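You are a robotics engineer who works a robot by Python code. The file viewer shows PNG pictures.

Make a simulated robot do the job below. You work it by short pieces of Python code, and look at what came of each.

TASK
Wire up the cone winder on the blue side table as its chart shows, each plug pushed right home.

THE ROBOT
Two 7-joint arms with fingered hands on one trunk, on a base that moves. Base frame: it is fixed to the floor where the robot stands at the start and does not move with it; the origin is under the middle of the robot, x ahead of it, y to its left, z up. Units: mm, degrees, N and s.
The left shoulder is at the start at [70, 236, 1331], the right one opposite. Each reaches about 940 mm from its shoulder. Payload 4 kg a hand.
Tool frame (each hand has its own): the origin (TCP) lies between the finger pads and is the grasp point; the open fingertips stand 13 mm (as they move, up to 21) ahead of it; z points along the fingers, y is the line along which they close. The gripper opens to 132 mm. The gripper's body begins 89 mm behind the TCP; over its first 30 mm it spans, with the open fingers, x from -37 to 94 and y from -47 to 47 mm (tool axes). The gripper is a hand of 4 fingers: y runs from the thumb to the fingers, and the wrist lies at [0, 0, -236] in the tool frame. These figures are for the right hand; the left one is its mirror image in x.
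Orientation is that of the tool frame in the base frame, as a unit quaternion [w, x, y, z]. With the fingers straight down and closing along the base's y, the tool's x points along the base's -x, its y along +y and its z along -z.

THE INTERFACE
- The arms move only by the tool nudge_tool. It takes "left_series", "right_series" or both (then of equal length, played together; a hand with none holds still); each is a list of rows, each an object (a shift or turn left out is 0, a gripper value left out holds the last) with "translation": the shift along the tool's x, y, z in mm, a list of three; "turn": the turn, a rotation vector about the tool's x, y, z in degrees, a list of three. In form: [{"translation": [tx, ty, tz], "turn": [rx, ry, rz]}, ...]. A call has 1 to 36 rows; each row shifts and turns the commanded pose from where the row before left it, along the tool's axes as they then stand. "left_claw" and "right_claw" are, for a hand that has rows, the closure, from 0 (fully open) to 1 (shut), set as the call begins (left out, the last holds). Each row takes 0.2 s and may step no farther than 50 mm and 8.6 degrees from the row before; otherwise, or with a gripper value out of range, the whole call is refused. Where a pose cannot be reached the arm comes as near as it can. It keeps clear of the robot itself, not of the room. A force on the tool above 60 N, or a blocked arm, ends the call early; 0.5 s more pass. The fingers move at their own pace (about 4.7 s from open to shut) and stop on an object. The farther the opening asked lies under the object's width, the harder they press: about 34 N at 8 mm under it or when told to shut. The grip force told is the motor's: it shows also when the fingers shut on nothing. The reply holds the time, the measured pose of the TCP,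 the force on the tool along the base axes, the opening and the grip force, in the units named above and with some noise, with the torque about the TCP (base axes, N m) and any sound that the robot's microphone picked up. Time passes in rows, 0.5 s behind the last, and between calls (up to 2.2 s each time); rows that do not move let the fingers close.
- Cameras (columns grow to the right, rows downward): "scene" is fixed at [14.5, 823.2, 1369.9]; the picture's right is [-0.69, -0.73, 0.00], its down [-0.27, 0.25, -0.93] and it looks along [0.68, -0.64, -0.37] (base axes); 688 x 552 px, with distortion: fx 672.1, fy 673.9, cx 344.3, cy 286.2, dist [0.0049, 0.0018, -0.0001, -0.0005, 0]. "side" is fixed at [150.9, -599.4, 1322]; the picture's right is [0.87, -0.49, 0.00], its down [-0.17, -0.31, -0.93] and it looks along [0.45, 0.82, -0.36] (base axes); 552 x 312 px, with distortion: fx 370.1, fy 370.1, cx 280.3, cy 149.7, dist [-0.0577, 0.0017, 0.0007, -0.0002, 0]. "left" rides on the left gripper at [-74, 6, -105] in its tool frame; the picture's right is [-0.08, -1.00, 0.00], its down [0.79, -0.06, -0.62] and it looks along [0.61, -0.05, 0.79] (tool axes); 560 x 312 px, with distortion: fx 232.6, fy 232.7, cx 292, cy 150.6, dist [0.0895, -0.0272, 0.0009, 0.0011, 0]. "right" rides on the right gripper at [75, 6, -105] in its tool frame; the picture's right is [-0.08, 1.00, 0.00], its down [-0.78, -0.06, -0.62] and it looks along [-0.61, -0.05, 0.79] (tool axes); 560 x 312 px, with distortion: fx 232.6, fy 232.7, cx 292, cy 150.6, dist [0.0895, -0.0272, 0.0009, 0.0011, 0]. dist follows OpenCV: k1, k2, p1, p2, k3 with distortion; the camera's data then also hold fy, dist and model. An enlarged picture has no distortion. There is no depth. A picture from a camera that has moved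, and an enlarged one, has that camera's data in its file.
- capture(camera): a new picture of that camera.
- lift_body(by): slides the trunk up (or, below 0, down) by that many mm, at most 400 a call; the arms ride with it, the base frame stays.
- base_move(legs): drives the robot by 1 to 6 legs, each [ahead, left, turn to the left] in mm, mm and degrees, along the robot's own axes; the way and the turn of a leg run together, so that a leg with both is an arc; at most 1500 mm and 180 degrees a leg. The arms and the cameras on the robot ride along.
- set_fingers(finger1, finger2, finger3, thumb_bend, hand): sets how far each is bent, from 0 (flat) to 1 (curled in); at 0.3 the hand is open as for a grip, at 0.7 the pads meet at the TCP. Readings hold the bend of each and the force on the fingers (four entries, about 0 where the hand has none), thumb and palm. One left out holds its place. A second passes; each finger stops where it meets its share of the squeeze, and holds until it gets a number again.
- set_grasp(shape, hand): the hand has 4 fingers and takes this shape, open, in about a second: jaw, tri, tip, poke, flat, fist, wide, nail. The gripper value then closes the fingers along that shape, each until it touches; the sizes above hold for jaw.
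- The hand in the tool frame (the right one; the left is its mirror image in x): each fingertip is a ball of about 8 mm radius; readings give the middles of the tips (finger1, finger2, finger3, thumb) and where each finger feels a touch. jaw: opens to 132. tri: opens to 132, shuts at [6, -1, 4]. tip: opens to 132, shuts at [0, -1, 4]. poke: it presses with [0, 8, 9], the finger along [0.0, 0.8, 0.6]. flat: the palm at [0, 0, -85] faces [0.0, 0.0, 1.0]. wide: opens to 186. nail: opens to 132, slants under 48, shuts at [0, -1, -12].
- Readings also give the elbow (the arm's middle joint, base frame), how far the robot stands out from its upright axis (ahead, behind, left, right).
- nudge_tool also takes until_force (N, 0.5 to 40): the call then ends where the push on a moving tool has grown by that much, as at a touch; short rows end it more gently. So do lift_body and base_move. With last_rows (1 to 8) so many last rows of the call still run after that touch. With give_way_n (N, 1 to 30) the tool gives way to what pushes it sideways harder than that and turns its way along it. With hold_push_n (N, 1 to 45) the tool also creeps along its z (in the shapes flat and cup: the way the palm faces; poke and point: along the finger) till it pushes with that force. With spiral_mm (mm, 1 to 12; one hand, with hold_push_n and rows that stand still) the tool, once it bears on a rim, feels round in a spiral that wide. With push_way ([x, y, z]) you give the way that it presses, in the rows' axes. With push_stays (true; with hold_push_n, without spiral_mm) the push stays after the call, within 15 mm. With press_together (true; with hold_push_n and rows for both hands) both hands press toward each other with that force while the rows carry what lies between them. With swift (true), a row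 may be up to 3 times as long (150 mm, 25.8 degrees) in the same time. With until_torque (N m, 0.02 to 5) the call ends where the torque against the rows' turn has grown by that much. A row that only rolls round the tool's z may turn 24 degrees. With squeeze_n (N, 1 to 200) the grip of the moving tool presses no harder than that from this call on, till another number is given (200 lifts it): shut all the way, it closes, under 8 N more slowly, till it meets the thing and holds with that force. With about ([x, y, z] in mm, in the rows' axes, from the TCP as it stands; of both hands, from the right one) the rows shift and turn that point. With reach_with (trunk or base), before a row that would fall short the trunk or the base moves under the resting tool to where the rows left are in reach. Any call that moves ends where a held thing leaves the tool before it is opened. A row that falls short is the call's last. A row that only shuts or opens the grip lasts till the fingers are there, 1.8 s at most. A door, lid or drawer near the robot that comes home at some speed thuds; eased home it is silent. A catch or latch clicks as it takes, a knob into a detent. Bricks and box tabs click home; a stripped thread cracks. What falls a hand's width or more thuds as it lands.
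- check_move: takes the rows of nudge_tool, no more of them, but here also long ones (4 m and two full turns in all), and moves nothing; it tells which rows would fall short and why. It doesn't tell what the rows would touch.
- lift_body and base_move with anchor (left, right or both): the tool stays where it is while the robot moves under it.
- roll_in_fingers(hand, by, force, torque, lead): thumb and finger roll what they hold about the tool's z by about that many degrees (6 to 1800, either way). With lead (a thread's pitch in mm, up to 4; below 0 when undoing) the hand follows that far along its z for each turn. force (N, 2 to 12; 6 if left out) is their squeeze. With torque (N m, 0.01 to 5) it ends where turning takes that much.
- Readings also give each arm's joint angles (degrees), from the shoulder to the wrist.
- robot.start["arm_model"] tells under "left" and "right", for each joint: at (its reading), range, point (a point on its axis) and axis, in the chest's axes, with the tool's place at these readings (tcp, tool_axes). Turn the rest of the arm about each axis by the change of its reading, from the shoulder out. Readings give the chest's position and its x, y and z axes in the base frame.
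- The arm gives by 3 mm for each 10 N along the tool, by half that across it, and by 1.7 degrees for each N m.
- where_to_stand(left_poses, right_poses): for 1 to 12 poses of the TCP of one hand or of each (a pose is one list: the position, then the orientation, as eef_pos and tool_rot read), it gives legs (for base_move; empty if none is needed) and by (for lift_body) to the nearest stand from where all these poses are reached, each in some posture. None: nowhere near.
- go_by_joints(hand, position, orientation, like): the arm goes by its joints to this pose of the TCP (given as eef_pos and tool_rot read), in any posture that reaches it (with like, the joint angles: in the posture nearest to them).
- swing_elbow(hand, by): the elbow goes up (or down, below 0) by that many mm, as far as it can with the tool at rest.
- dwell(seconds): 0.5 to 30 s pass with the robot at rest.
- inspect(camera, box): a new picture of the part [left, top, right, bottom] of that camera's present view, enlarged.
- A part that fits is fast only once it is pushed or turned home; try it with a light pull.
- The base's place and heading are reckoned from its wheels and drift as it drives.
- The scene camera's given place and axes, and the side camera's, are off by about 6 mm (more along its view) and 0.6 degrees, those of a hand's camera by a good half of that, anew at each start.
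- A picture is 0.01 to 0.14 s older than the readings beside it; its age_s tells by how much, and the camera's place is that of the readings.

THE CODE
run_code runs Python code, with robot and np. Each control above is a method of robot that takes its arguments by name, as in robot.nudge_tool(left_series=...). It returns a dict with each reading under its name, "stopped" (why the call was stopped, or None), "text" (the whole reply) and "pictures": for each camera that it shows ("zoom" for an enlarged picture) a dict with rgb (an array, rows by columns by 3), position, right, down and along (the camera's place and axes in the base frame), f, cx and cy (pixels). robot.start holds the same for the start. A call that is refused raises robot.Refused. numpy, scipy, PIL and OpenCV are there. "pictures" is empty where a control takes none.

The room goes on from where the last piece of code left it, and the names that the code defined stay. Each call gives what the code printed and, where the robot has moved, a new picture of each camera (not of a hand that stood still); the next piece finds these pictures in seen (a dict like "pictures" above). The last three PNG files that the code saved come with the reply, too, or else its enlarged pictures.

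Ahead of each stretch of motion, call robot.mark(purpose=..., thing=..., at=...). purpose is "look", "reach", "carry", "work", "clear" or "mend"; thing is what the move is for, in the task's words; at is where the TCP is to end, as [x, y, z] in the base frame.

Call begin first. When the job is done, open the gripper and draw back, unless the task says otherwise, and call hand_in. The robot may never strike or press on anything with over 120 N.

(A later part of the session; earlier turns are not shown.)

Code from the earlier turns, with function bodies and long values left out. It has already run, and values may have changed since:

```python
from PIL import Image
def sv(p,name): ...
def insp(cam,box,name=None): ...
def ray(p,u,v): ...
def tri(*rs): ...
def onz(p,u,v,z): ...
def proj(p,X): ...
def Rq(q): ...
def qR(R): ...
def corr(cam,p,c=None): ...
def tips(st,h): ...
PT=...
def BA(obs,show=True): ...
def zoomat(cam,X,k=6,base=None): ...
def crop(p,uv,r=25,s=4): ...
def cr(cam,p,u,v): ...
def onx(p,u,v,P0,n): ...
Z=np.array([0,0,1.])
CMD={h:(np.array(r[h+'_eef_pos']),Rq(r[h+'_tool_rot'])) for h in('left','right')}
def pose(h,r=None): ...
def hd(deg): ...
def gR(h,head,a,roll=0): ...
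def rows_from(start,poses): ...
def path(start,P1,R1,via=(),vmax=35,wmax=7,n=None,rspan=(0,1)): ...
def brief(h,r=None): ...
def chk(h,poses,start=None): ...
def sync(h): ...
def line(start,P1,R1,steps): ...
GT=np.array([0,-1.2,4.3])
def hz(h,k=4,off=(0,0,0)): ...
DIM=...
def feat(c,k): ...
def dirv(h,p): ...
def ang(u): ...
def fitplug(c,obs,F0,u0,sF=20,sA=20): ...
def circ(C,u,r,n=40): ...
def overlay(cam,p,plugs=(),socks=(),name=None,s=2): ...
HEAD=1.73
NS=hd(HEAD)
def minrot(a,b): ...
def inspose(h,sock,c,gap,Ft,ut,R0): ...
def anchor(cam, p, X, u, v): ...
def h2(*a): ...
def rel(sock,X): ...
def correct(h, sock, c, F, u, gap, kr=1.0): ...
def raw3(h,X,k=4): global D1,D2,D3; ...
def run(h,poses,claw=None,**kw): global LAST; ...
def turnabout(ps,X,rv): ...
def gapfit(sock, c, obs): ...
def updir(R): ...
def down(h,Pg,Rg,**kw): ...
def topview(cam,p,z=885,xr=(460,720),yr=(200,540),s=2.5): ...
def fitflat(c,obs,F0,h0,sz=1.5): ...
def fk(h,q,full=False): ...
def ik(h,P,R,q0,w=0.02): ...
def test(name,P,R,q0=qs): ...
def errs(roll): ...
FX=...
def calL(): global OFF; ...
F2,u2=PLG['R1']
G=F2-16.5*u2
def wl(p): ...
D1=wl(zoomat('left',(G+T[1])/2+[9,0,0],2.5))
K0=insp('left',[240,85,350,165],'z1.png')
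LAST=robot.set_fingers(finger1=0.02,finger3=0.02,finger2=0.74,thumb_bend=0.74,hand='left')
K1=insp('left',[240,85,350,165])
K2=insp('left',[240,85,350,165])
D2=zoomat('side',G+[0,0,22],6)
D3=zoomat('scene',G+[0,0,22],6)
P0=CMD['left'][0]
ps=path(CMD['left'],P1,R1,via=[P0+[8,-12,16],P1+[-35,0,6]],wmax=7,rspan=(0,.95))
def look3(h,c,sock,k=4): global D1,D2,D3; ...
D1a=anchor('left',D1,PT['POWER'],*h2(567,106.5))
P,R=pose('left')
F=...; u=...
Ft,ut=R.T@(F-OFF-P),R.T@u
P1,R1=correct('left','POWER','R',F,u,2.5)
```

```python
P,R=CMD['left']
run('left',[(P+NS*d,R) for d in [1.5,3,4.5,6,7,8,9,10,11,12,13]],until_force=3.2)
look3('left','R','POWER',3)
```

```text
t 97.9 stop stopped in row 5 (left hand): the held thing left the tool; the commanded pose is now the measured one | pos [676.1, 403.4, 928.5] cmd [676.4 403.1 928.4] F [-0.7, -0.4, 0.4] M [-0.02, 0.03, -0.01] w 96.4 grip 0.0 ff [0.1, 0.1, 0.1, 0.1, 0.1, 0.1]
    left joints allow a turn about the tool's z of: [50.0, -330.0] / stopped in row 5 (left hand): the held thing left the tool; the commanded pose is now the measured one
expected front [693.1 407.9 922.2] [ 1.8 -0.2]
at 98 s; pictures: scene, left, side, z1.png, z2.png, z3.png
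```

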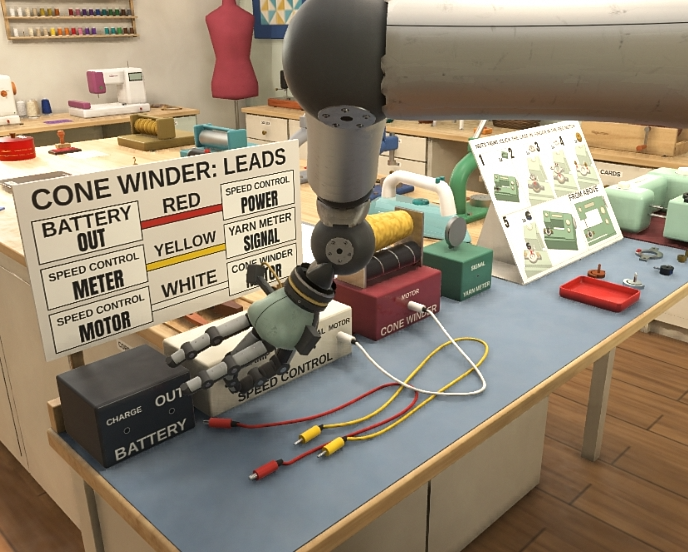

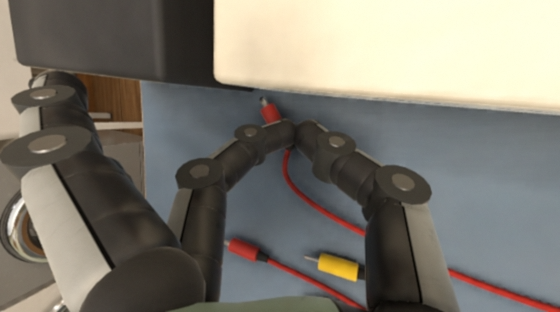

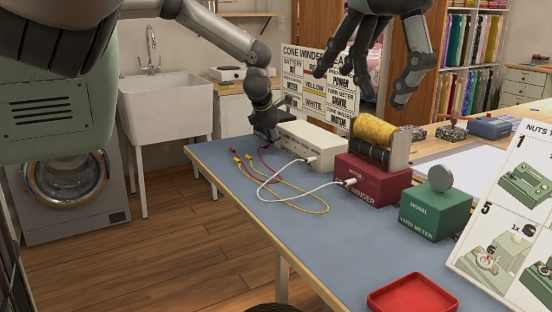

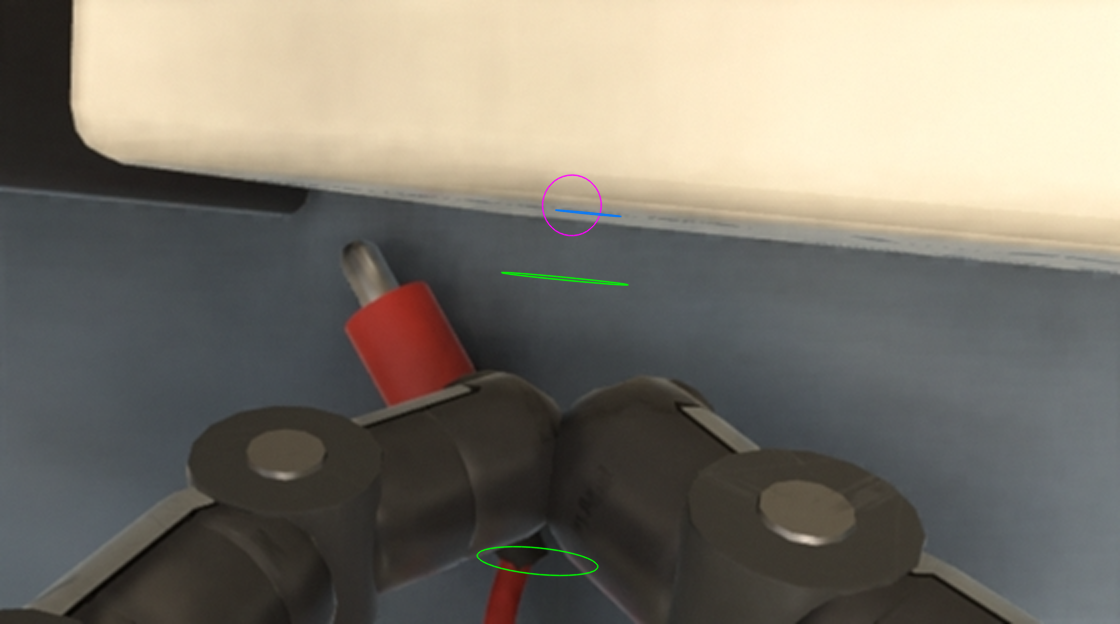

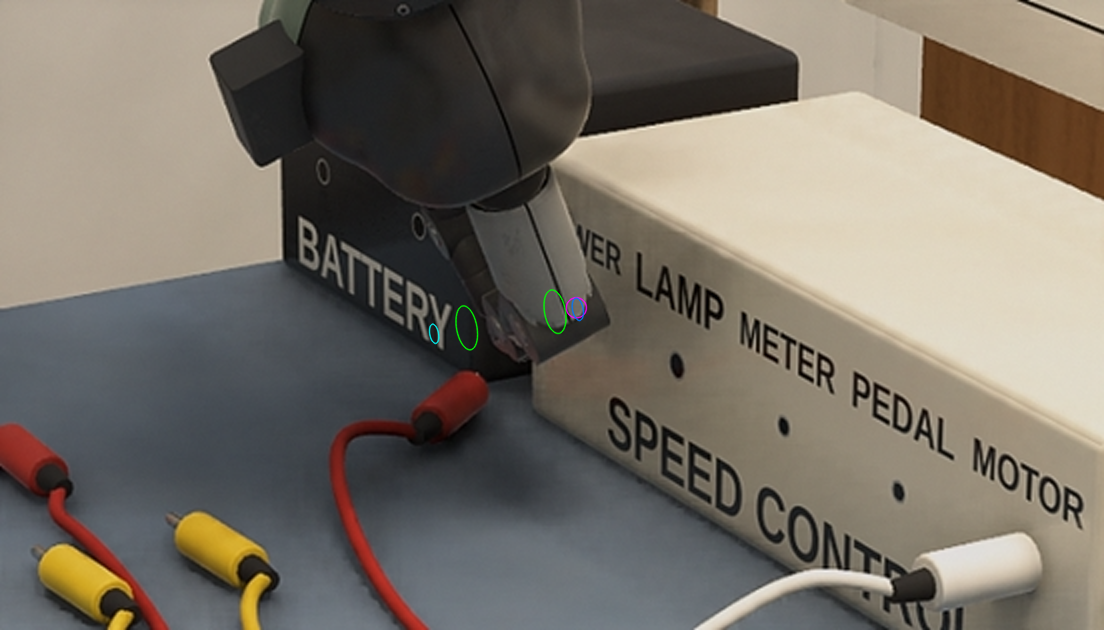

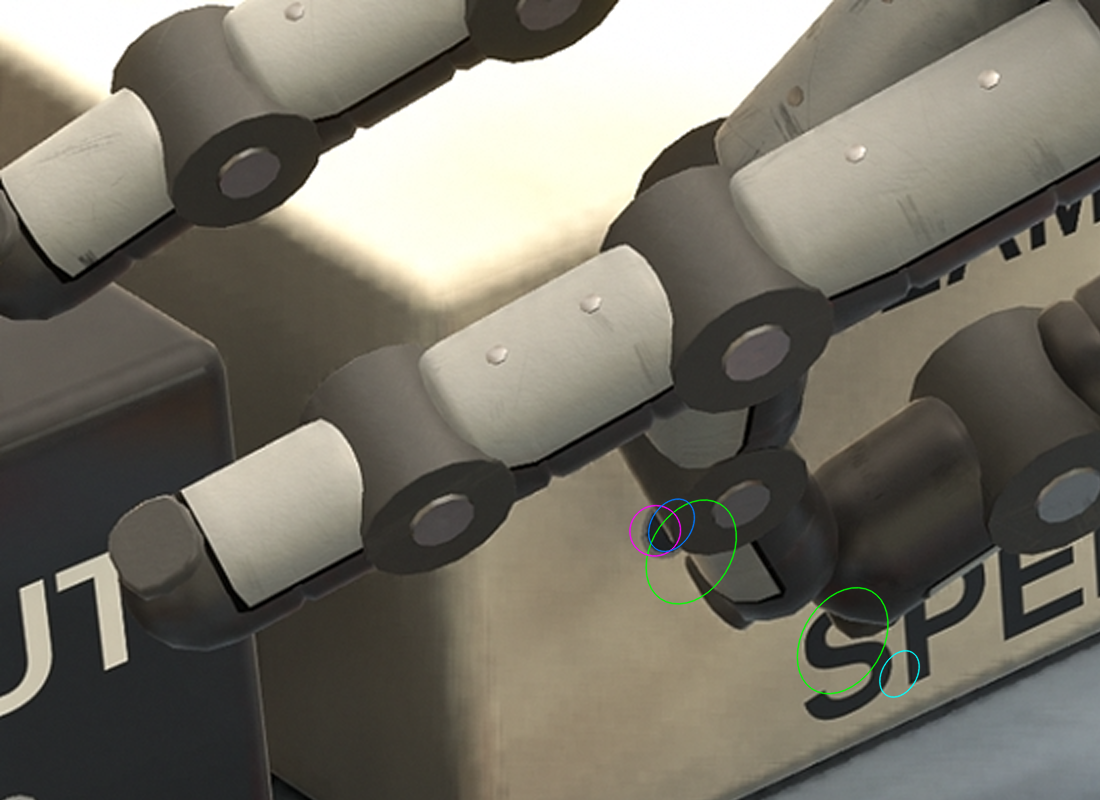

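```python
sync('left')
F3,u3=fitflat('R',[('left',D1,'t',*h2(353,241),1),('left',D1,'f',*h2(387,305),1),('left',D1,'b',*h2(519,560),2),('side',D2,'r',*h2(434,417),1),('side',D2,'b',*h2(421,430),1)],[680,440,888],35)
D3=zoomat('scene',F3-10*u3,6);Image.fromarray(overlay('scene',D3,[('R',F3,u3)])[:900,:1200]).save('z3.png')
Tv=insp('scene',[170,360,440,520]);Image.fromarray(topview('scene',Tv,z=886)).save('z1.png')
# finger geometry in the nail shape, from the earlier side picture
zs=FX[0][1];a=corr('side',zs);Pn=np.array([589.7,449,965.1])+OFF;Rn=gR('right',90,0)
for n,uv,dy in [('f2 tip',(238,161),0),('f2 dip',(207,158),-11),('thumb tip',(306,150),0),('thumb dip',(348,137),-12),('thumb pip',(376,80),-13),('thumb base',(338,22),0),('f3 tip',(109,198),-23),('f3 dip',(144,169),-34),('f3 pip',(183,112),-34),('f3 base',(228,25),-23)]:
    print(n,Rn.T@(onx(a,*uv,Pn+[0,dy,0],np.array([0,1.,0]))-Pn))
```

```text
front [685.6 444.3 890.1] head 40.1 res [-1.2 -1.   0.2 -0.7  3.8  0.6 -1.5  0.2 -2.2 -0.4  0.6]
f2 tip [  0.   18.7 -10.6]
f2 dip [ 11.   40.2 -18.2]
thumb tip [  0.  -20.4 -11.2]
thumb dip [ 12.  -39.7 -18.9]
thumb pip [ 13.  -56.3 -48.4]
thumb base [  0.  -40.8 -78.8]
f3 tip [23.  98.  -8.6]
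f3 dip [ 34.   82.6 -24.6]
f3 pip [ 34.   60.7 -51.2]
f3 base [ 23.   30.4 -89.9]
at 98 s; pictures: z3.png, z1.png
```

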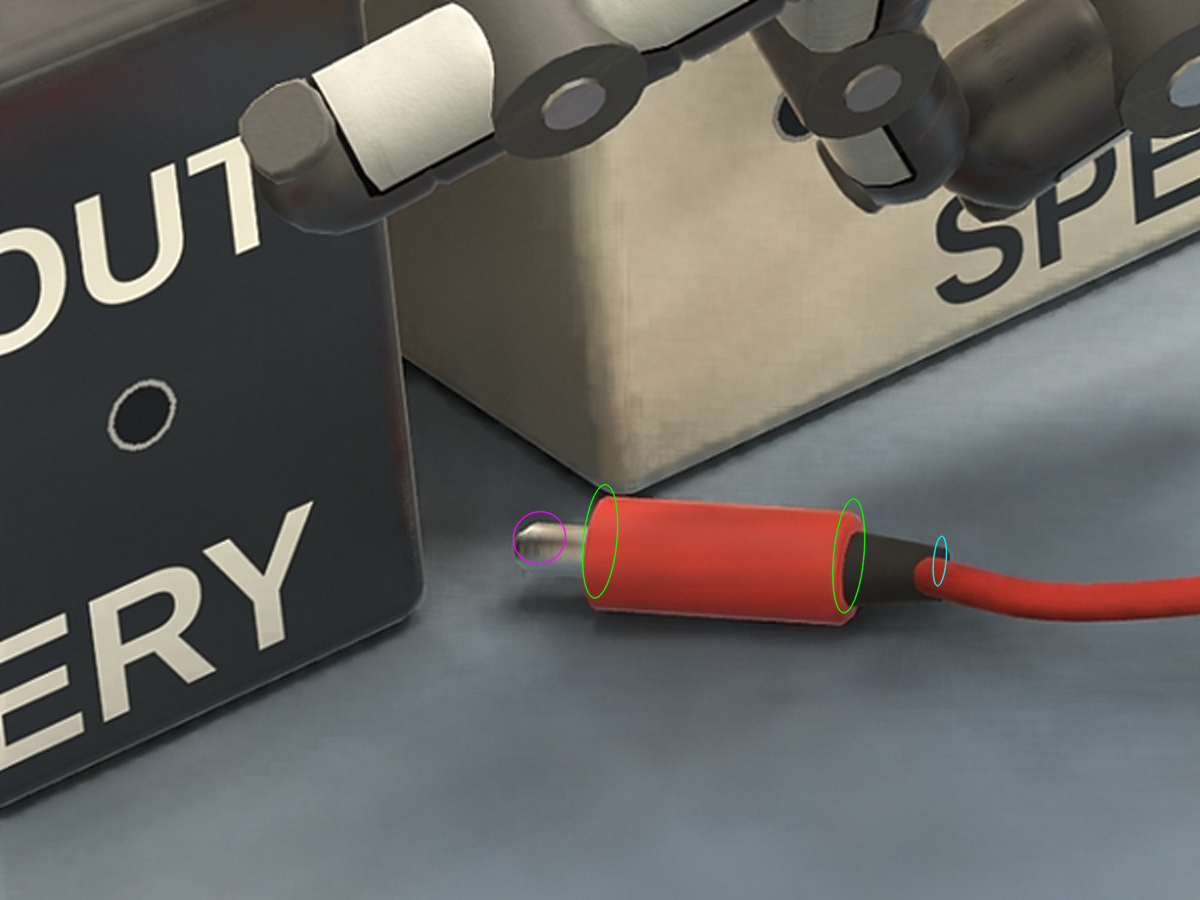

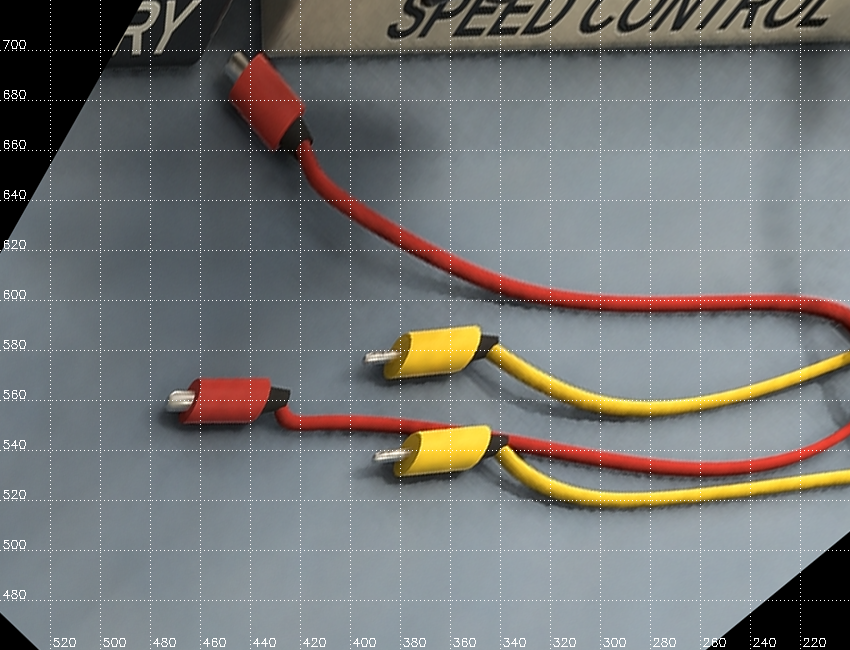

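```python
LATV=np.cross(Z,NS)
BOX=[('battery',PT['OUT'],-30,92,968),('speed',PT['POWER'],-248,30,964),('winder',PT['WMOTOR'],-83,83,964),('meter',PT['SIGNAL'],-51,51,962)]
def spheres(kind,idle=(101,-11)):
    S=[]
    if kind=='tip': S+=[(0,18,4,8.5),(0,-21,4,9.5)]+[(x,y,z,r) for x in(-4,4) for y,z,r in[(34,-12,10),(45,-44,11),(-34,-14,11),(-47,-43,12),(-35,-80,13)]]
    if kind=='nail': S+=[(0,19,-11,8.5),(0,-21,-11,9.5)]+[(x,y,z,r) for x in(-3,3) for y,z,r in[(40,-16,9),(55,-46,11),(-40,-18,10.5),(-56,-48,11.5),(-41,-79,13)]]
    if kind=='open': S+=[(0,74,4,8.5),(0,-76,4,9.5)]+[(x,y,z,r) for x in(-4,4) for y,z,r in[(68,-18,10),(55,-48,11),(-70,-20,11),(-60,-50,12),(-40,-80,13)]]
    for x in(-23,23): S+=[(x,idle[0],idle[1],8.5),(x,idle[0]-14,idle[1]-17,12.5),(x,60,-52,13),(x,30,-90,13)]
    S+=[(0,0,-120,40),(-78,6,-116,21),(48,0,-120,18)]
    return np.array(S,float)
def clear(ps,kind,idle=(101,-11)):
    S=spheres(kind,idle);best=(1e9,)
    for i,(P,R) in enumerate(ps):
        W=S[:,:3]@R.T+P+OFF
        for n,O,l0,l1,top in BOX:
            a=(W-O)@NS;l=(W-O)@LATV
            d=np.sqrt(np.maximum(-a,0)**2+np.maximum(np.maximum(l0-l,l-l1),0)**2+np.maximum(W[:,2]-top,0)**2)-S[:,3]
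            j=d.argmin()
            if d[j]<best[0]: best=(round(d[j],1),i,n,S[j].tolist())
    print('least clearance',best)
F3[2]=888.8
Rg=gR('right',24,32);G=F3-18*u3;G[2]=892.5;Pg=G-OFF-Rg@GT;pre=Pg+[0,0,18]
P0=CMD['left'][0]
ps=path(CMD['left'],pre,Rg,via=[P0+[-20,8,6],pre+[-6,0,12]],n=8)
clear(ps,'tip');clear([(Pg,Rg)],'tip');chk('left',ps+[(Pg,Rg)])
```

```text
least clearance (np.float64(9.1), 7, 'speed', [-4.0, -34.0, -14.0, 11.0])
least clearance (np.float64(9.1), 0, 'speed', [-4.0, -34.0, -14.0, 11.0])
every row is in reach
left fingertips at the last pose, as now bent (base frame): [[643.0, 530.0, 916.0], [671.0, 440.0, 892.0], [607.0, 515.0, 892.0], [676.0, 426.0, 893.0]]
at 98 s; pictures: scene, side
```

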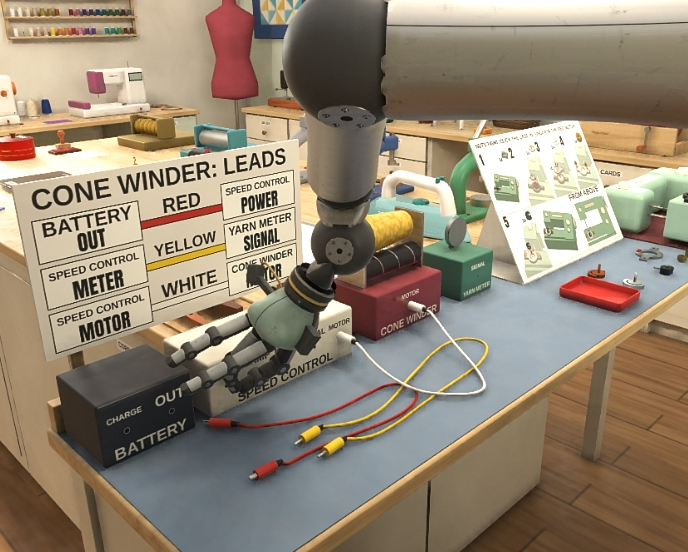

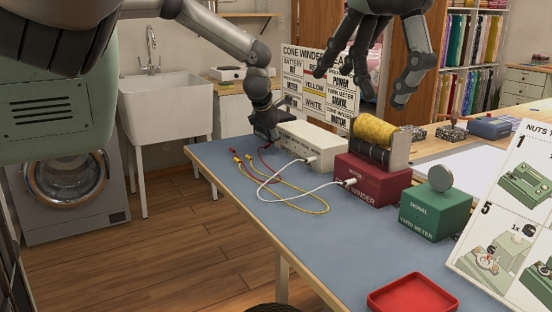

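```python
Rg=gR('right',29,30);Pg=G-OFF-Rg@GT;pre=Pg+[0,0,18]
ps=path(CMD['left'],pre,Rg,via=[P0+[-20,8,6],pre+[-6,0,12]],n=8)
clear(ps+[(Pg,Rg)],'tip')
robot.mark(purpose='mend',thing='draw the fallen red plug away from the box',at=Pg.round().tolist())
LAST=robot.set_fingers(finger2=0.635,thumb_bend=0.63,hand='left');print(LAST['left_fingertips'])
run('left',ps)
T=tips(LAST,'left');print(T+OFF,G)
D1=wl(zoomat('left',G,2.5));overlay('left',D1,[('R',F3,u3)],name='z1.png')
```

```text
least clearance (np.float64(5.7), 7, 'speed', [-4.0, -34.0, -14.0, 11.0])
[[-22.0, 100.2, -10.2], [-0.2, 18.4, 5.3], [23.4, 101.2, -13.3], [0.5, -20.9, 2.6]]
t 101.1 stop None | pos [670.7, 431.9, 912.2] cmd [671.1 433.4 913. ] F [0.0, 0.3, 0.1] M [-0.01, -0.01, -0.02] w 109.0 grip 0.0 ff [0.0, 0.0, 0.0, 0.1, 0.0, 0.1]
    left joints allow a turn about the tool's z of: [60.0, -310.0]
[[632.2 525.5 933.4]
 [662.4 448.7 909. ]
 [595.4 507.7 913.7]
 [679.9 413.5 910.9]] [671.8 432.7 892.5]
at 101 s; pictures: scene, left, side, z1.png
```

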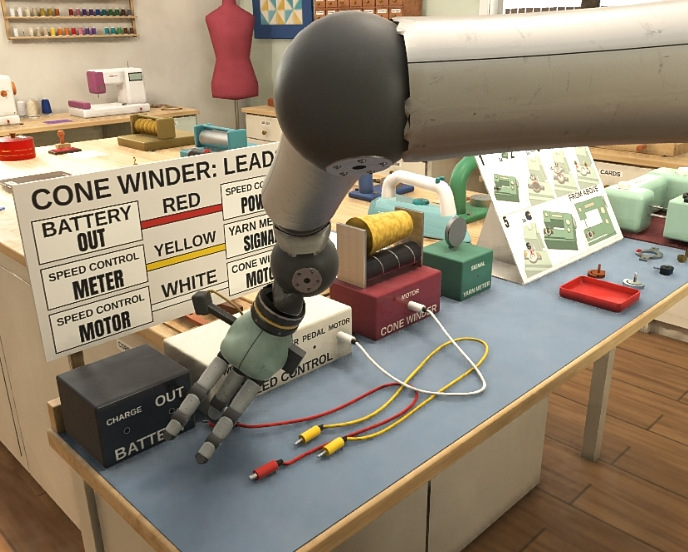

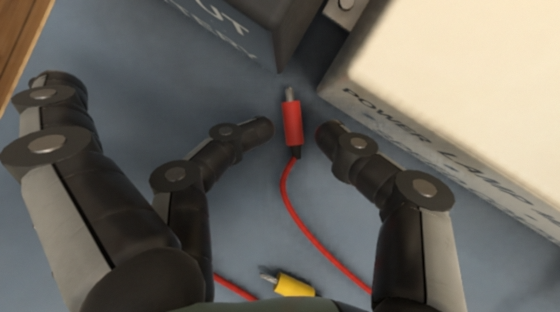

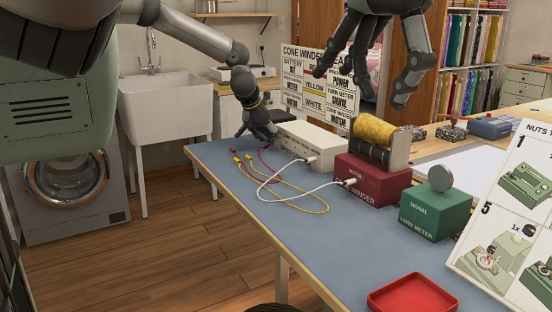

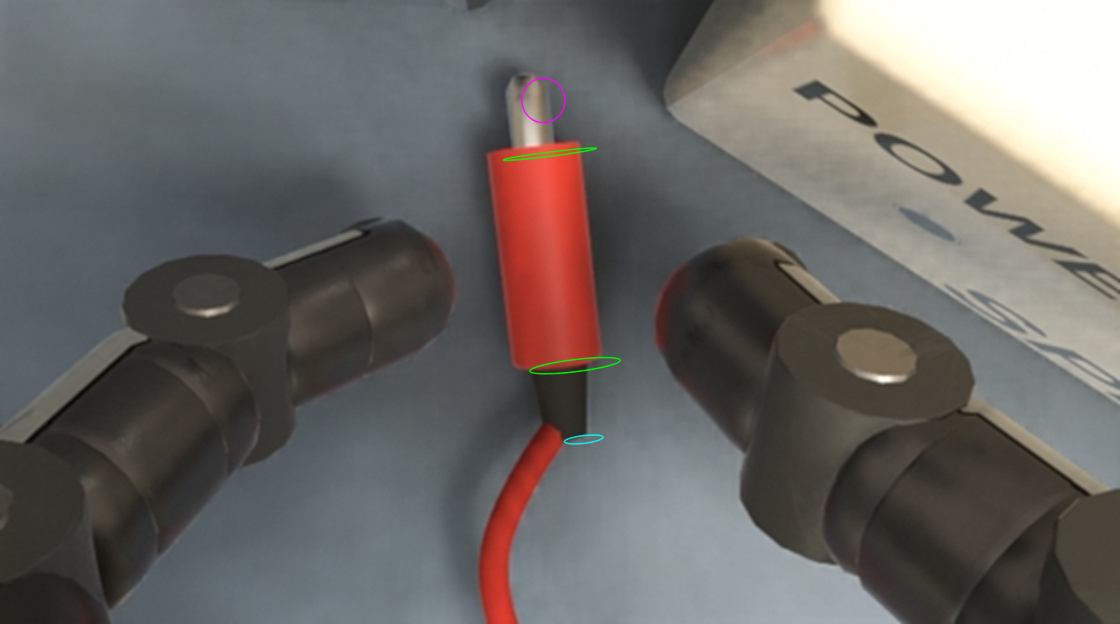

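```python
down('left',Pg+Rg[:,1]*0.8,Rg,squeeze_n=10)
LAST=robot.set_fingers(finger2=0.72,thumb_bend=0.70,hand='left');brief('left');print(LAST['left_fingertips'])
K1=insp('left',[240,85,350,165],'z1.png')
assert LAST['left_finger forces'][1]>1.5
P,R=CMD['left']
R2_=gR('right',36,30);P2=np.array([627,449,892.5])-OFF-R2_@GT;P2[2]=P[2]+0.3
robot.mark(purpose='mend',thing='draw the fallen red plug away from the box',at=P2.round().tolist())
run('left',path((P,R),P2,R2_,via=[P+[-5,2,9],P2+[5,-2,9]],n=7))
K2=insp('left',[240,85,350,165],'z2.png')
```

```text
t 103.8 stop stopped in row 11 (left hand): the force on the tool changed by as much as was asked; the commanded pose now lies on the row's line, as far along as the tool got | pos [671.8, 435.5, 896.2] cmd [670.7 434.1 896.2] F [-0.3, 0.8, 2.8] M [-0.05, 0.01, 0.01] w 110.5 grip 1.3 ff [0.1, 0.0, 0.0, 0.0, 2.0, 0.0]
    left_touch: [-, -, -, [6.3, -24.2, 14.7]] / left joints allow a turn about the tool's z of: [60.0, -310.0] / stopped in row 11 (left hand): the force on the tool changed by as much as was asked; the commanded pose now lies on the row's line, as far along as the tool got
[[636.1 531.3 916.3]
 [665.5 453.  891.6]
 [598.8 514.6 895. ]
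 [683.7 417.3 892.8]]
t 105.0 stop None | pos [672.7, 432.5, 897.3] cmd [670.7 434.1 896.2] F [1.0, -0.1, 4.4] M [-0.07, -0.07, 0.03] w 108.0 grip 2.1 ff [0.1, 0.0, 0.0, 0.0, 3.7, 0.0]
    left_mean force: [0.1, -0.45, 3.01] / left_touch: [-, -, -, [6.0, -22.9, 15.7]] / right_mean force: [0.3, 0.03, -0.03]
[[-23.0, 101.0, -10.7], [-0.7, 7.5, 4.3], [22.9, 104.4, -12.9], [0.3, -19.5, 5.0]]
Traceback (most recent call last):
  File "code61", line 5, in <module>
    assert LAST['left_finger forces'][1]>1.5
           ^^^^^^^^^^^^^^^^^^^^^^^^^^^^^^^^^
AssertionError
at 105 s; pictures: scene, left, side, z1.png
```

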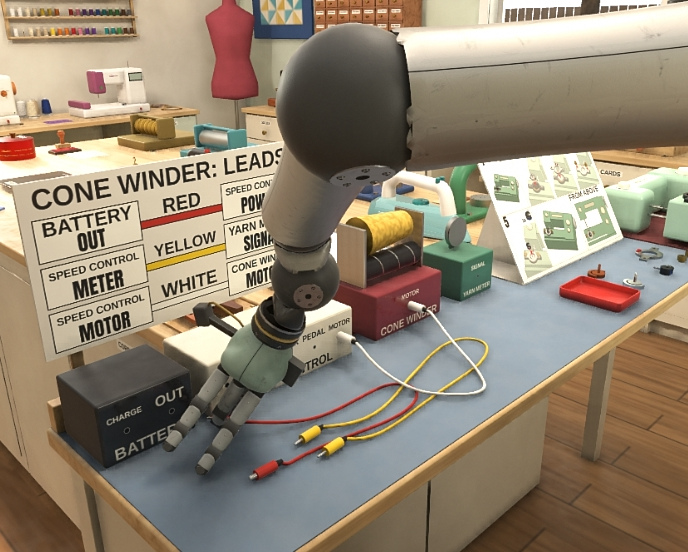

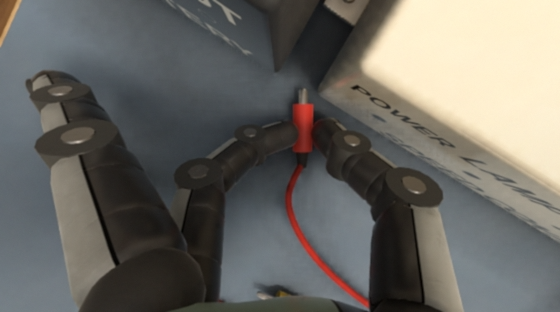

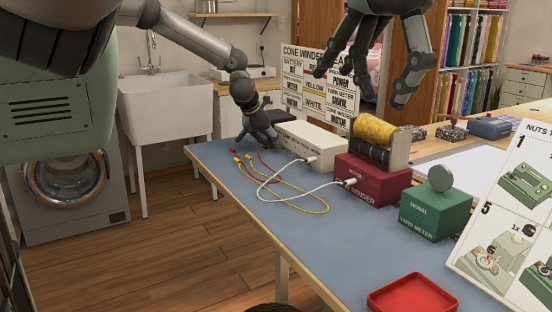

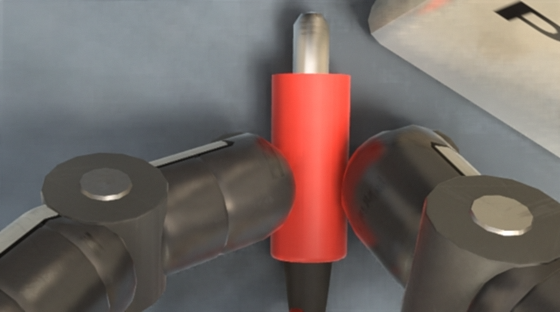

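```python
P,R=CMD['left'];P=P-R[:,1]*1.5+[0,0,-.5]
run('left',[(P,R)]*4,claw=1.0,squeeze_n=8);print(LAST['left_fingertips'])
K1=insp('left',[240,85,350,165],'z1.png')
assert LAST['left_finger forces'][1]>1.5
R2_=gR('right',36,30);P2=np.array([627,449,892.5])-OFF-R2_@GT;P2[2]=P[2]+1.3
robot.mark(purpose='mend',thing='draw the fallen red plug away from the box',at=P2.round().tolist())
run('left',path((P,R),P2,R2_,via=[P+[-3,1,12],P2+[3,-1,12]],n=7));print(LAST['left_fingertips'])
K2=insp('left',[240,85,350,165],'z2.png')
```

```text
t 106.5 stop None | pos [672.3, 433.3, 896.7] cmd [671.4 432.8 895.7] F [-1.0, -0.6, 2.8] M [0.0, 0.02, 0.0] w 4.9 grip 5.0 ff [0.1, 4.6, 0.1, 0.0, 5.6, 0.0]
    left_mean force: [-0.25, -0.62, 3.11] / left_touch: [-, [2.1, 1.6, 6.8], -, [1.5, -7.9, 8.1]] / right_mean force: [0.03, 0.02, -0.22] / left joints allow a turn about the tool's z of: [60.0, -310.0]
[[-22.3, 92.0, -4.0], [-0.2, 7.7, 3.5], [22.7, 93.3, -4.1], [-0.1, -14.2, 3.9]]
t 107.9 stop stopped in row 5 (left hand): the held thing left the tool; the commanded pose is now the measured one | pos [639.9, 444.7, 904.4] cmd [639.1 444.7 904.5] F [1.1, -1.2, 1.3] M [-0.03, -0.02, -0.02] w 0.0 grip 5.5 ff [0.1, 0.0, 0.0, 0.0, 0.0, 0.0]
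    left joints allow a turn about the tool's z of: [70.0, -300.0] / stopped in row 5 (left hand): the held thing left the tool; the commanded pose is now the measured one
[[-22.4, 101.3, -10.6], [-0.5, 5.8, 4.8], [22.5, 97.1, -8.8], [0.1, -10.0, 4.2]]
at 108 s; pictures: scene, left, side, z1.png, z2.png
```

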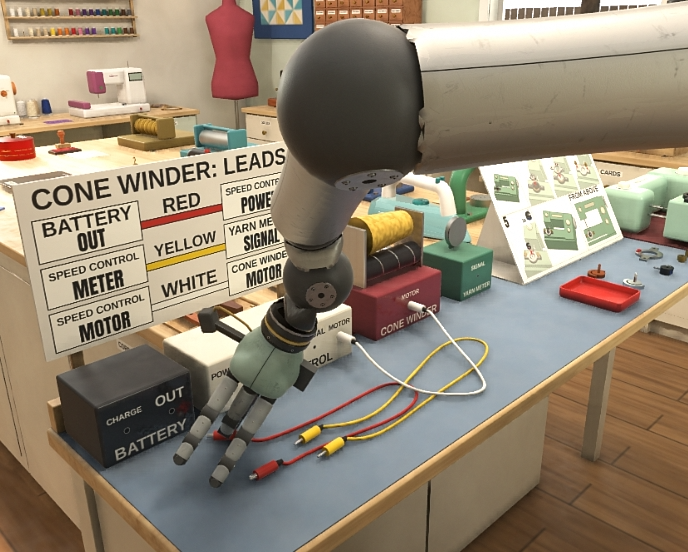

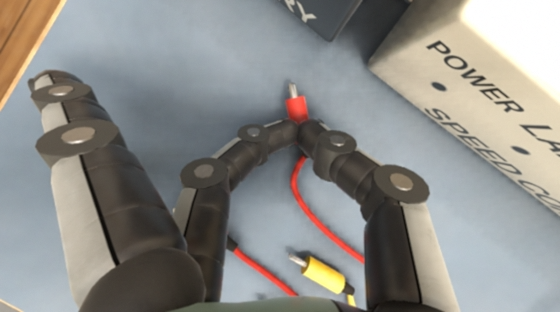

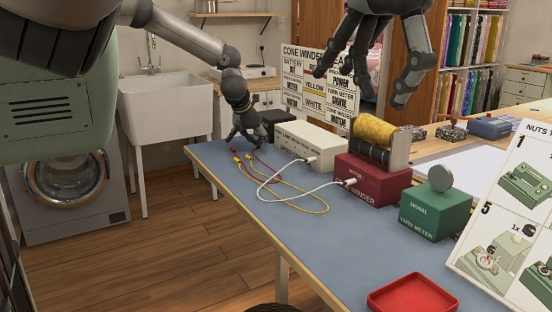

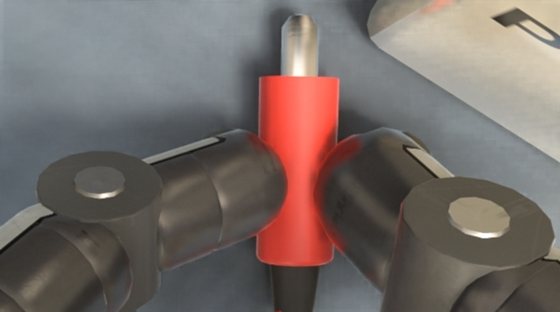

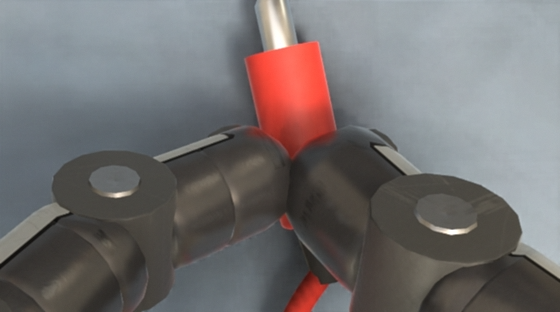

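```python
sync('left')
D1=wl(zoomat('left',[646,450,890],2.5));Lf=wl(seen['left']);print(proj(corr('left',Lf),[PT['POWER'],PT['LAMP']]))
F3,u3=fitflat('R',[('left',wl(K2),'f',282,49,1),('left',wl(K2),'s',272,5,2),('left',wl(K2),'b',328,278,3)],[655,460,888],50,sz=.3)
D2=zoomat('side',F3-10*u3,6);D3=zoomat('scene',F3-10*u3,6)
overlay('side',D2,[('R',F3,u3)],name='z2.png');Image.fromarray(overlay('scene',D3,[('R',F3,u3)])[200:900,200:1200]).save('z3.png')
GN=np.array([0,-1.2,-7.])
G=F3-17*u3
for h in(30,35,40,45): 
    Rg=gR('right',h,0);print(h,G,end=' ');clear([(G-OFF-Rg@GN,Rg)],'nail')
clear([CMD['left']],'open')
```

```text
[[442.9  84.7]
 [526.6 148.9]]
front [656.5 457.4 889.2] head 49.5 res [-0.3 -0.2  0.4  0.1  0.2  0.6 -0.1]
30 [645.4 444.5 889.2] least clearance (np.float64(9.2), 0, 'battery', [-78.0, 6.0, -116.0, 21.0])
35 [645.4 444.5 889.2] least clearance (np.float64(8.6), 0, 'speed', [-3.0, -56.0, -48.0, 11.5])
40 [645.4 444.5 889.2] least clearance (np.float64(4.9), 0, 'speed', [-3.0, -56.0, -48.0, 11.5])
45 [645.4 444.5 889.2] least clearance (np.float64(1.4), 0, 'speed', [-3.0, -56.0, -48.0, 11.5])
least clearance (np.float64(8.7), 0, 'speed', [0.0, -76.0, 4.0, 9.5])
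at 108 s; pictures: z2.png, z3.png
```

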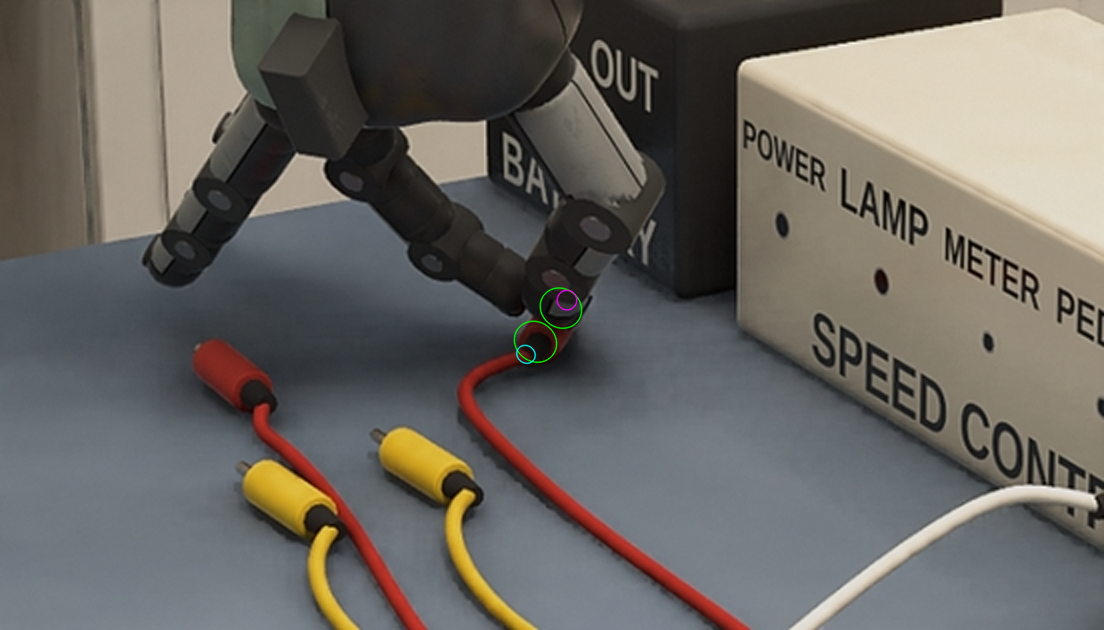

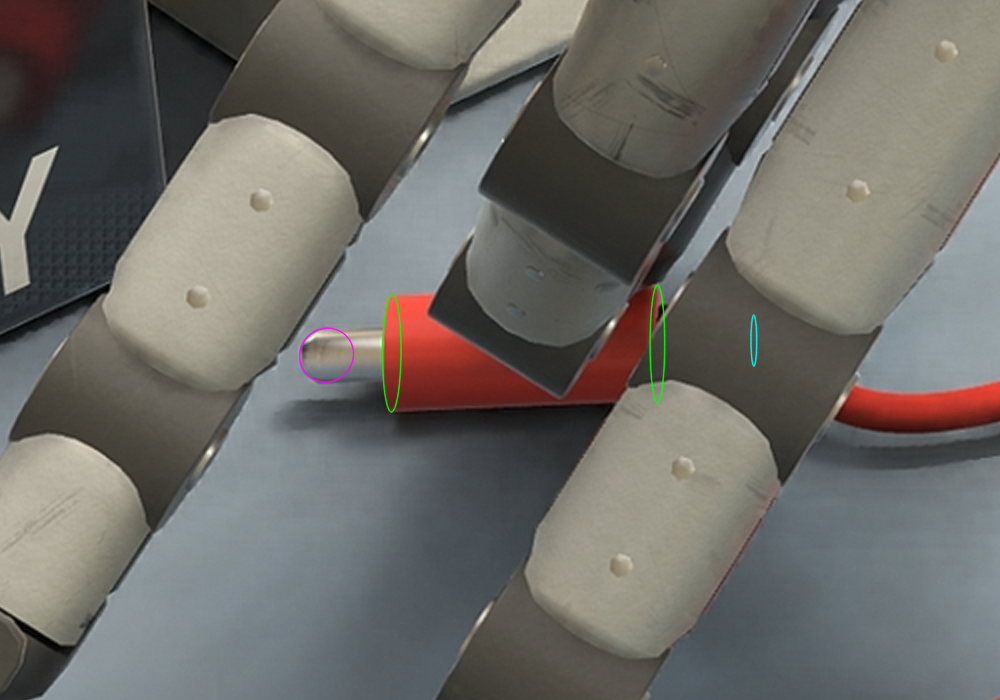

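```python
Rg=gR('right',40,0);Pg=G-OFF-Rg@GN;Pg[2]=881.5
robot.mark(purpose='mend',thing='pick the red plug up again with the nails',at=Pg.round().tolist())
Pu=np.array([636,446,928.])
ps=path(CMD['left'],Pu,Rg,via=[CMD['left'][0]+[-3,0,14]]);clear(ps,'tip');clear(ps[-1:],'open')
run('left',ps)
LAST=robot.set_grasp(shape='nail',hand='left')
pre=Pg+[0,0,30]
ps=line(CMD['left'],Pu+[3,0,-8],Rg,[1]*9)+line((Pu+[3,0,-8],Rg),pre,Rg,[1]*4)
run('left',ps,claw=0.83)
T=tips(LAST,'left');print(LAST['left_fingertips'],T+OFF,G)
D1=wl(zoomat('left',G+[0,0,12],2.5));overlay('left',D1,[('R',F3,u3)],name='z1.png')
D2=zoomat('side',G+[0,0,25],6);sv(D2,'z2.png')
```

```text
least clearance (np.float64(20.7), 5, 'speed', [-4.0, -47.0, -43.0, 12.0])
least clearance (np.float64(6.4), 0, 'speed', [-4.0, -70.0, -20.0, 11.0])
t 109.8 stop None | pos [636.4, 446.5, 927.7] cmd [636. 446. 928.] F [0.6, -0.7, -0.4] M [0.0, 0.0, -0.03] w 0.0 grip 2.5 ff [0.1, 0.0, 0.0, 0.0, 0.0, 0.1]
    left joints allow a turn about the tool's z of: [60.0, -300.0]
t 115.8 stop None | pos [647.9, 446.0, 910.7] cmd [646.4 446.  911.5] F [-0.4, 0.2, -0.5] M [0.0, 0.03, -0.02] w 23.1 grip 0.1 ff [0.1, 0.0, 0.1, 0.0, 0.0, 0.0]
    left joints allow a turn about the tool's z of: [60.0, -300.0]
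[[-23.0, 102.5, -11.6], [0.8, 18.9, -10.4], [23.7, 103.3, -12.3], [0.2, -21.2, -13.6]] [[597.7 538.6 923.3]
 [633.3 459.3 922.3]
 [561.4 509.1 924. ]
 [659.6 429.  925.6]] [645.4 444.5 889.2]
at 116 s; pictures: scene, left, side, z1.png, z2.png
```

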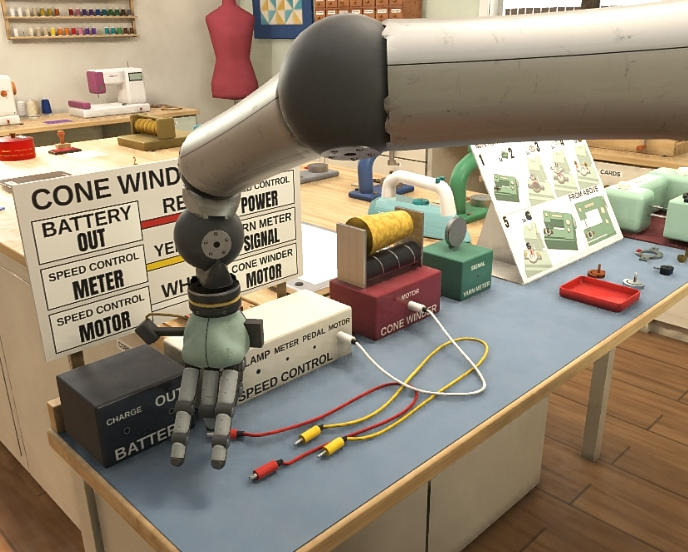

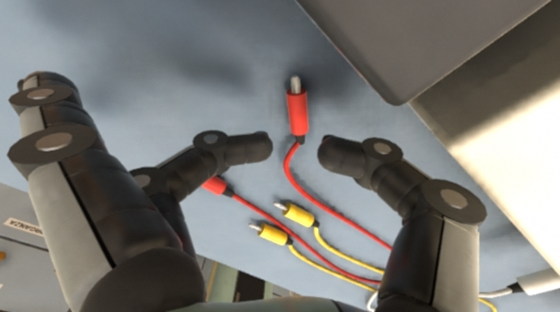

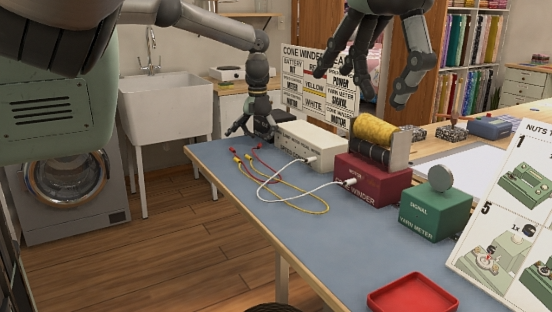

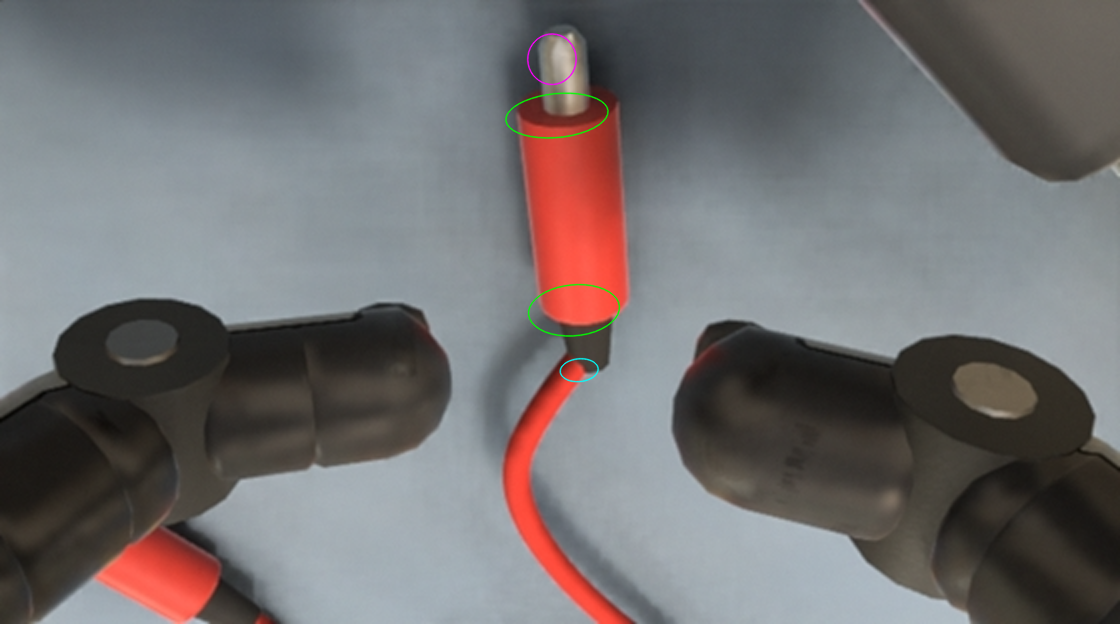

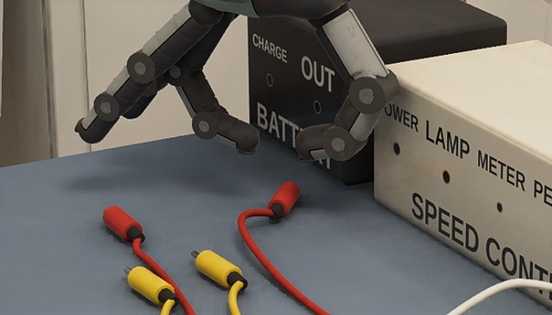

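```python
Pg=Pg-Rg[:,1]*1.0+hd(40)*0.7
down('left',Pg,Rg)
P,R=CMD['left']
run('left',[(P,R)]*7,claw=1.0,squeeze_n=20,hold_push_n=3)
print(LAST['left_fingertips'],tips(LAST,'left')+OFF)
K0=insp('left',[240,95,350,185],'z1.png');D2=zoomat('side',G+[0,0,15],6);sv(D2,'z2.png');D3=zoomat('scene',G,6);sv(D3,'z3.png')
```

```text
t 119.0 stop None | pos [646.5, 446.1, 877.6] cmd [647.6 445.7 876.5] F [1.2, -0.1, 2.0] M [0.0, 0.03, -0.01] w 23.1 grip 0.0 ff [0.1, 1.2, 0.0, 0.0, 0.7, 0.0]
    left_touch: [-, [0.9, 18.2, -3.7], -, [0.1, -21.4, -2.8]] / left joints allow a turn about the tool's z of: [60.0, -300.0]
[[598.  539.3 889. ]
 [633.7 460.  888. ]
 [561.8 509.8 889.6]
 [660.  429.8 891.3]]
t 121.6 stop None | pos [646.0, 447.0, 878.2] cmd [646.  447.  878.2] F [-1.9, 1.7, 5.2] M [0.47, 0.33, 0.01] w 5.7 grip 19.6 ff [3.7, 15.2, 2.4, 0.1, 15.2, 0.0]
    left_mean force: [-1.02, 1.52, 4.37] / left_touch: [[-23.1, 95.5, -0.1], [0.0, 3.8, -10.8], [23.2, 95.3, 0.4], [0.5, -6.4, -12.4]] / right_mean force: [0.23, 0.0, 0.07] / left joints allow a turn about the tool's z of: [60.0, -300.0]
[[-23.4, 95.8, -5.5], [-0.1, 9.4, -10.6], [23.3, 94.6, -5.9], [0.2, -13.9, -13.0]] [[600.4 534.6 886.3]
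 [638.4 453.5 890.2]
 [565.5 503.6 886.7]
 [653.2 435.5 892.2]]
at 122 s; pictures: scene, left, side, z1.png, z2.png, z3.png
```

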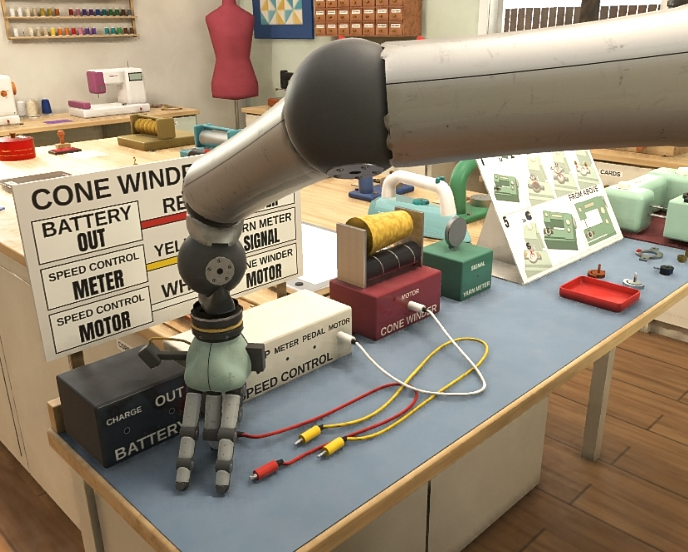

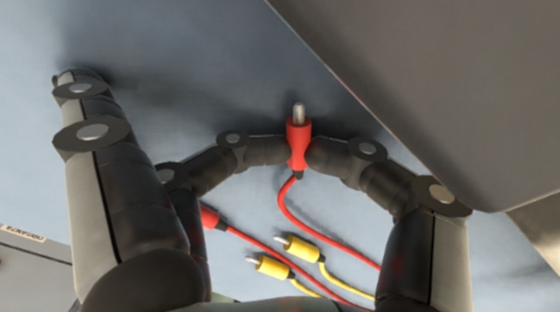

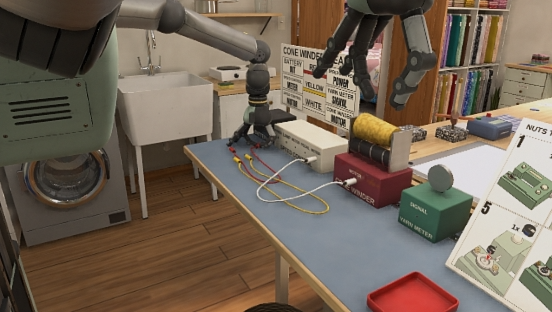

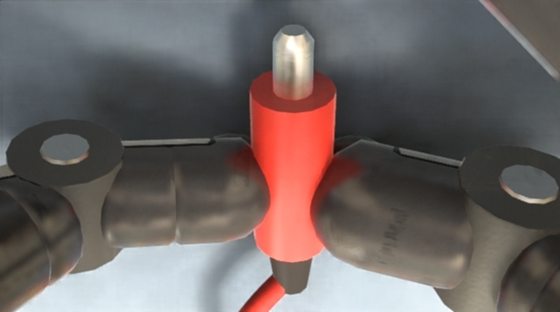

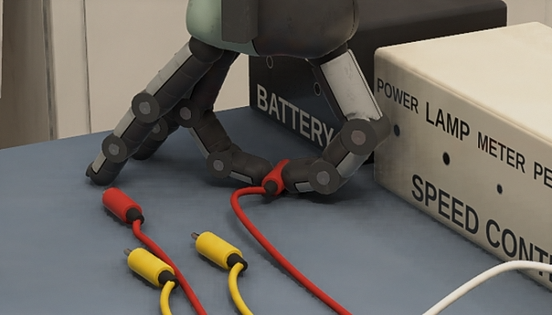

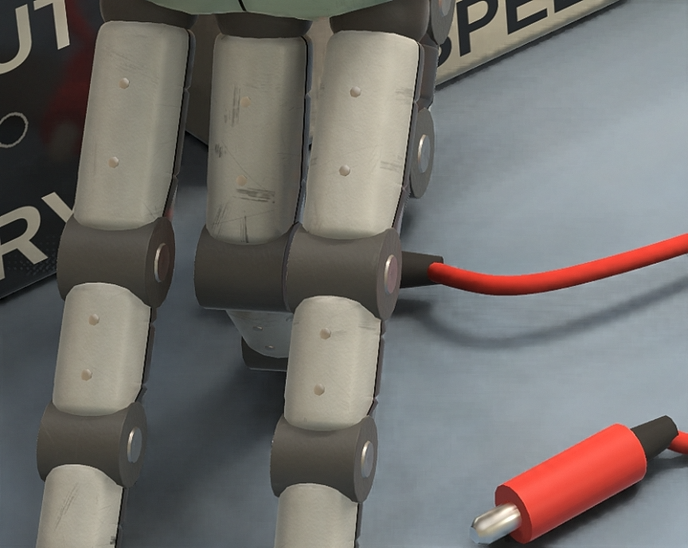

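```python
LAST=robot.set_fingers(finger1=0.0,finger3=0.0,hand='left');brief('left');print(LAST['left_fingertips'])
robot.mark(purpose='carry',thing='red plug to the speed control POWER socket',at=[662,410,915])
P,R=CMD['left']
run('left',line((P,R),P+[-4,0,24],R,[6,8,8]));print(LAST['left_fingertips'])
K2=insp('left',[240,95,350,185]);sv(K2,'z1.png')
D2=zoomat('side',G+[0,0,22],6);sv(D2,'z2.png');D3=zoomat('scene',G+[0,0,22],6);sv(D3,'z3.png')
```

```text
t 122.4 stop None | pos [647.6, 445.8, 876.2] cmd [646.  447.  878.2] F [-0.1, 0.0, 0.5] M [0.04, 0.05, 0.02] w 104.0 grip 15.4 ff [0.1, 15.2, 0.5, 0.0, 15.1, 0.0]
    left_mean force: [0.07, 0.1, 2.04] / left_touch: [-, [0.3, 4.0, -11.5], [23.3, 100.7, -3.5], [1.0, -7.0, -11.2]] / right_mean force: [-0.07, 0.0, 0.18]
[[-22.3, 103.1, -13.2], [-0.1, 9.4, -10.6], [22.6, 101.4, -11.7], [0.2, -13.9, -13.0]]
t 123.5 stop None | pos [643.1, 447.2, 902.8] cmd [642.  447.  902.2] F [0.0, -0.9, 0.5] M [0.0, 0.0, 0.01] w 103.8 grip 15.7 ff [0.0, 15.1, 0.0, 0.1, 15.2, 0.0]
    left_touch: [-, [0.3, 4.4, -10.7], -, [1.9, -7.6, -11.3]] / left joints allow a turn about the tool's z of: [60.0, -300.0]
[[-22.4, 103.1, -12.8], [-0.1, 9.4, -10.6], [23.4, 98.9, -9.0], [0.2, -13.9, -13.0]]
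at 124 s; pictures: scene, left, side, z1.png, z2.png, z3.png
```

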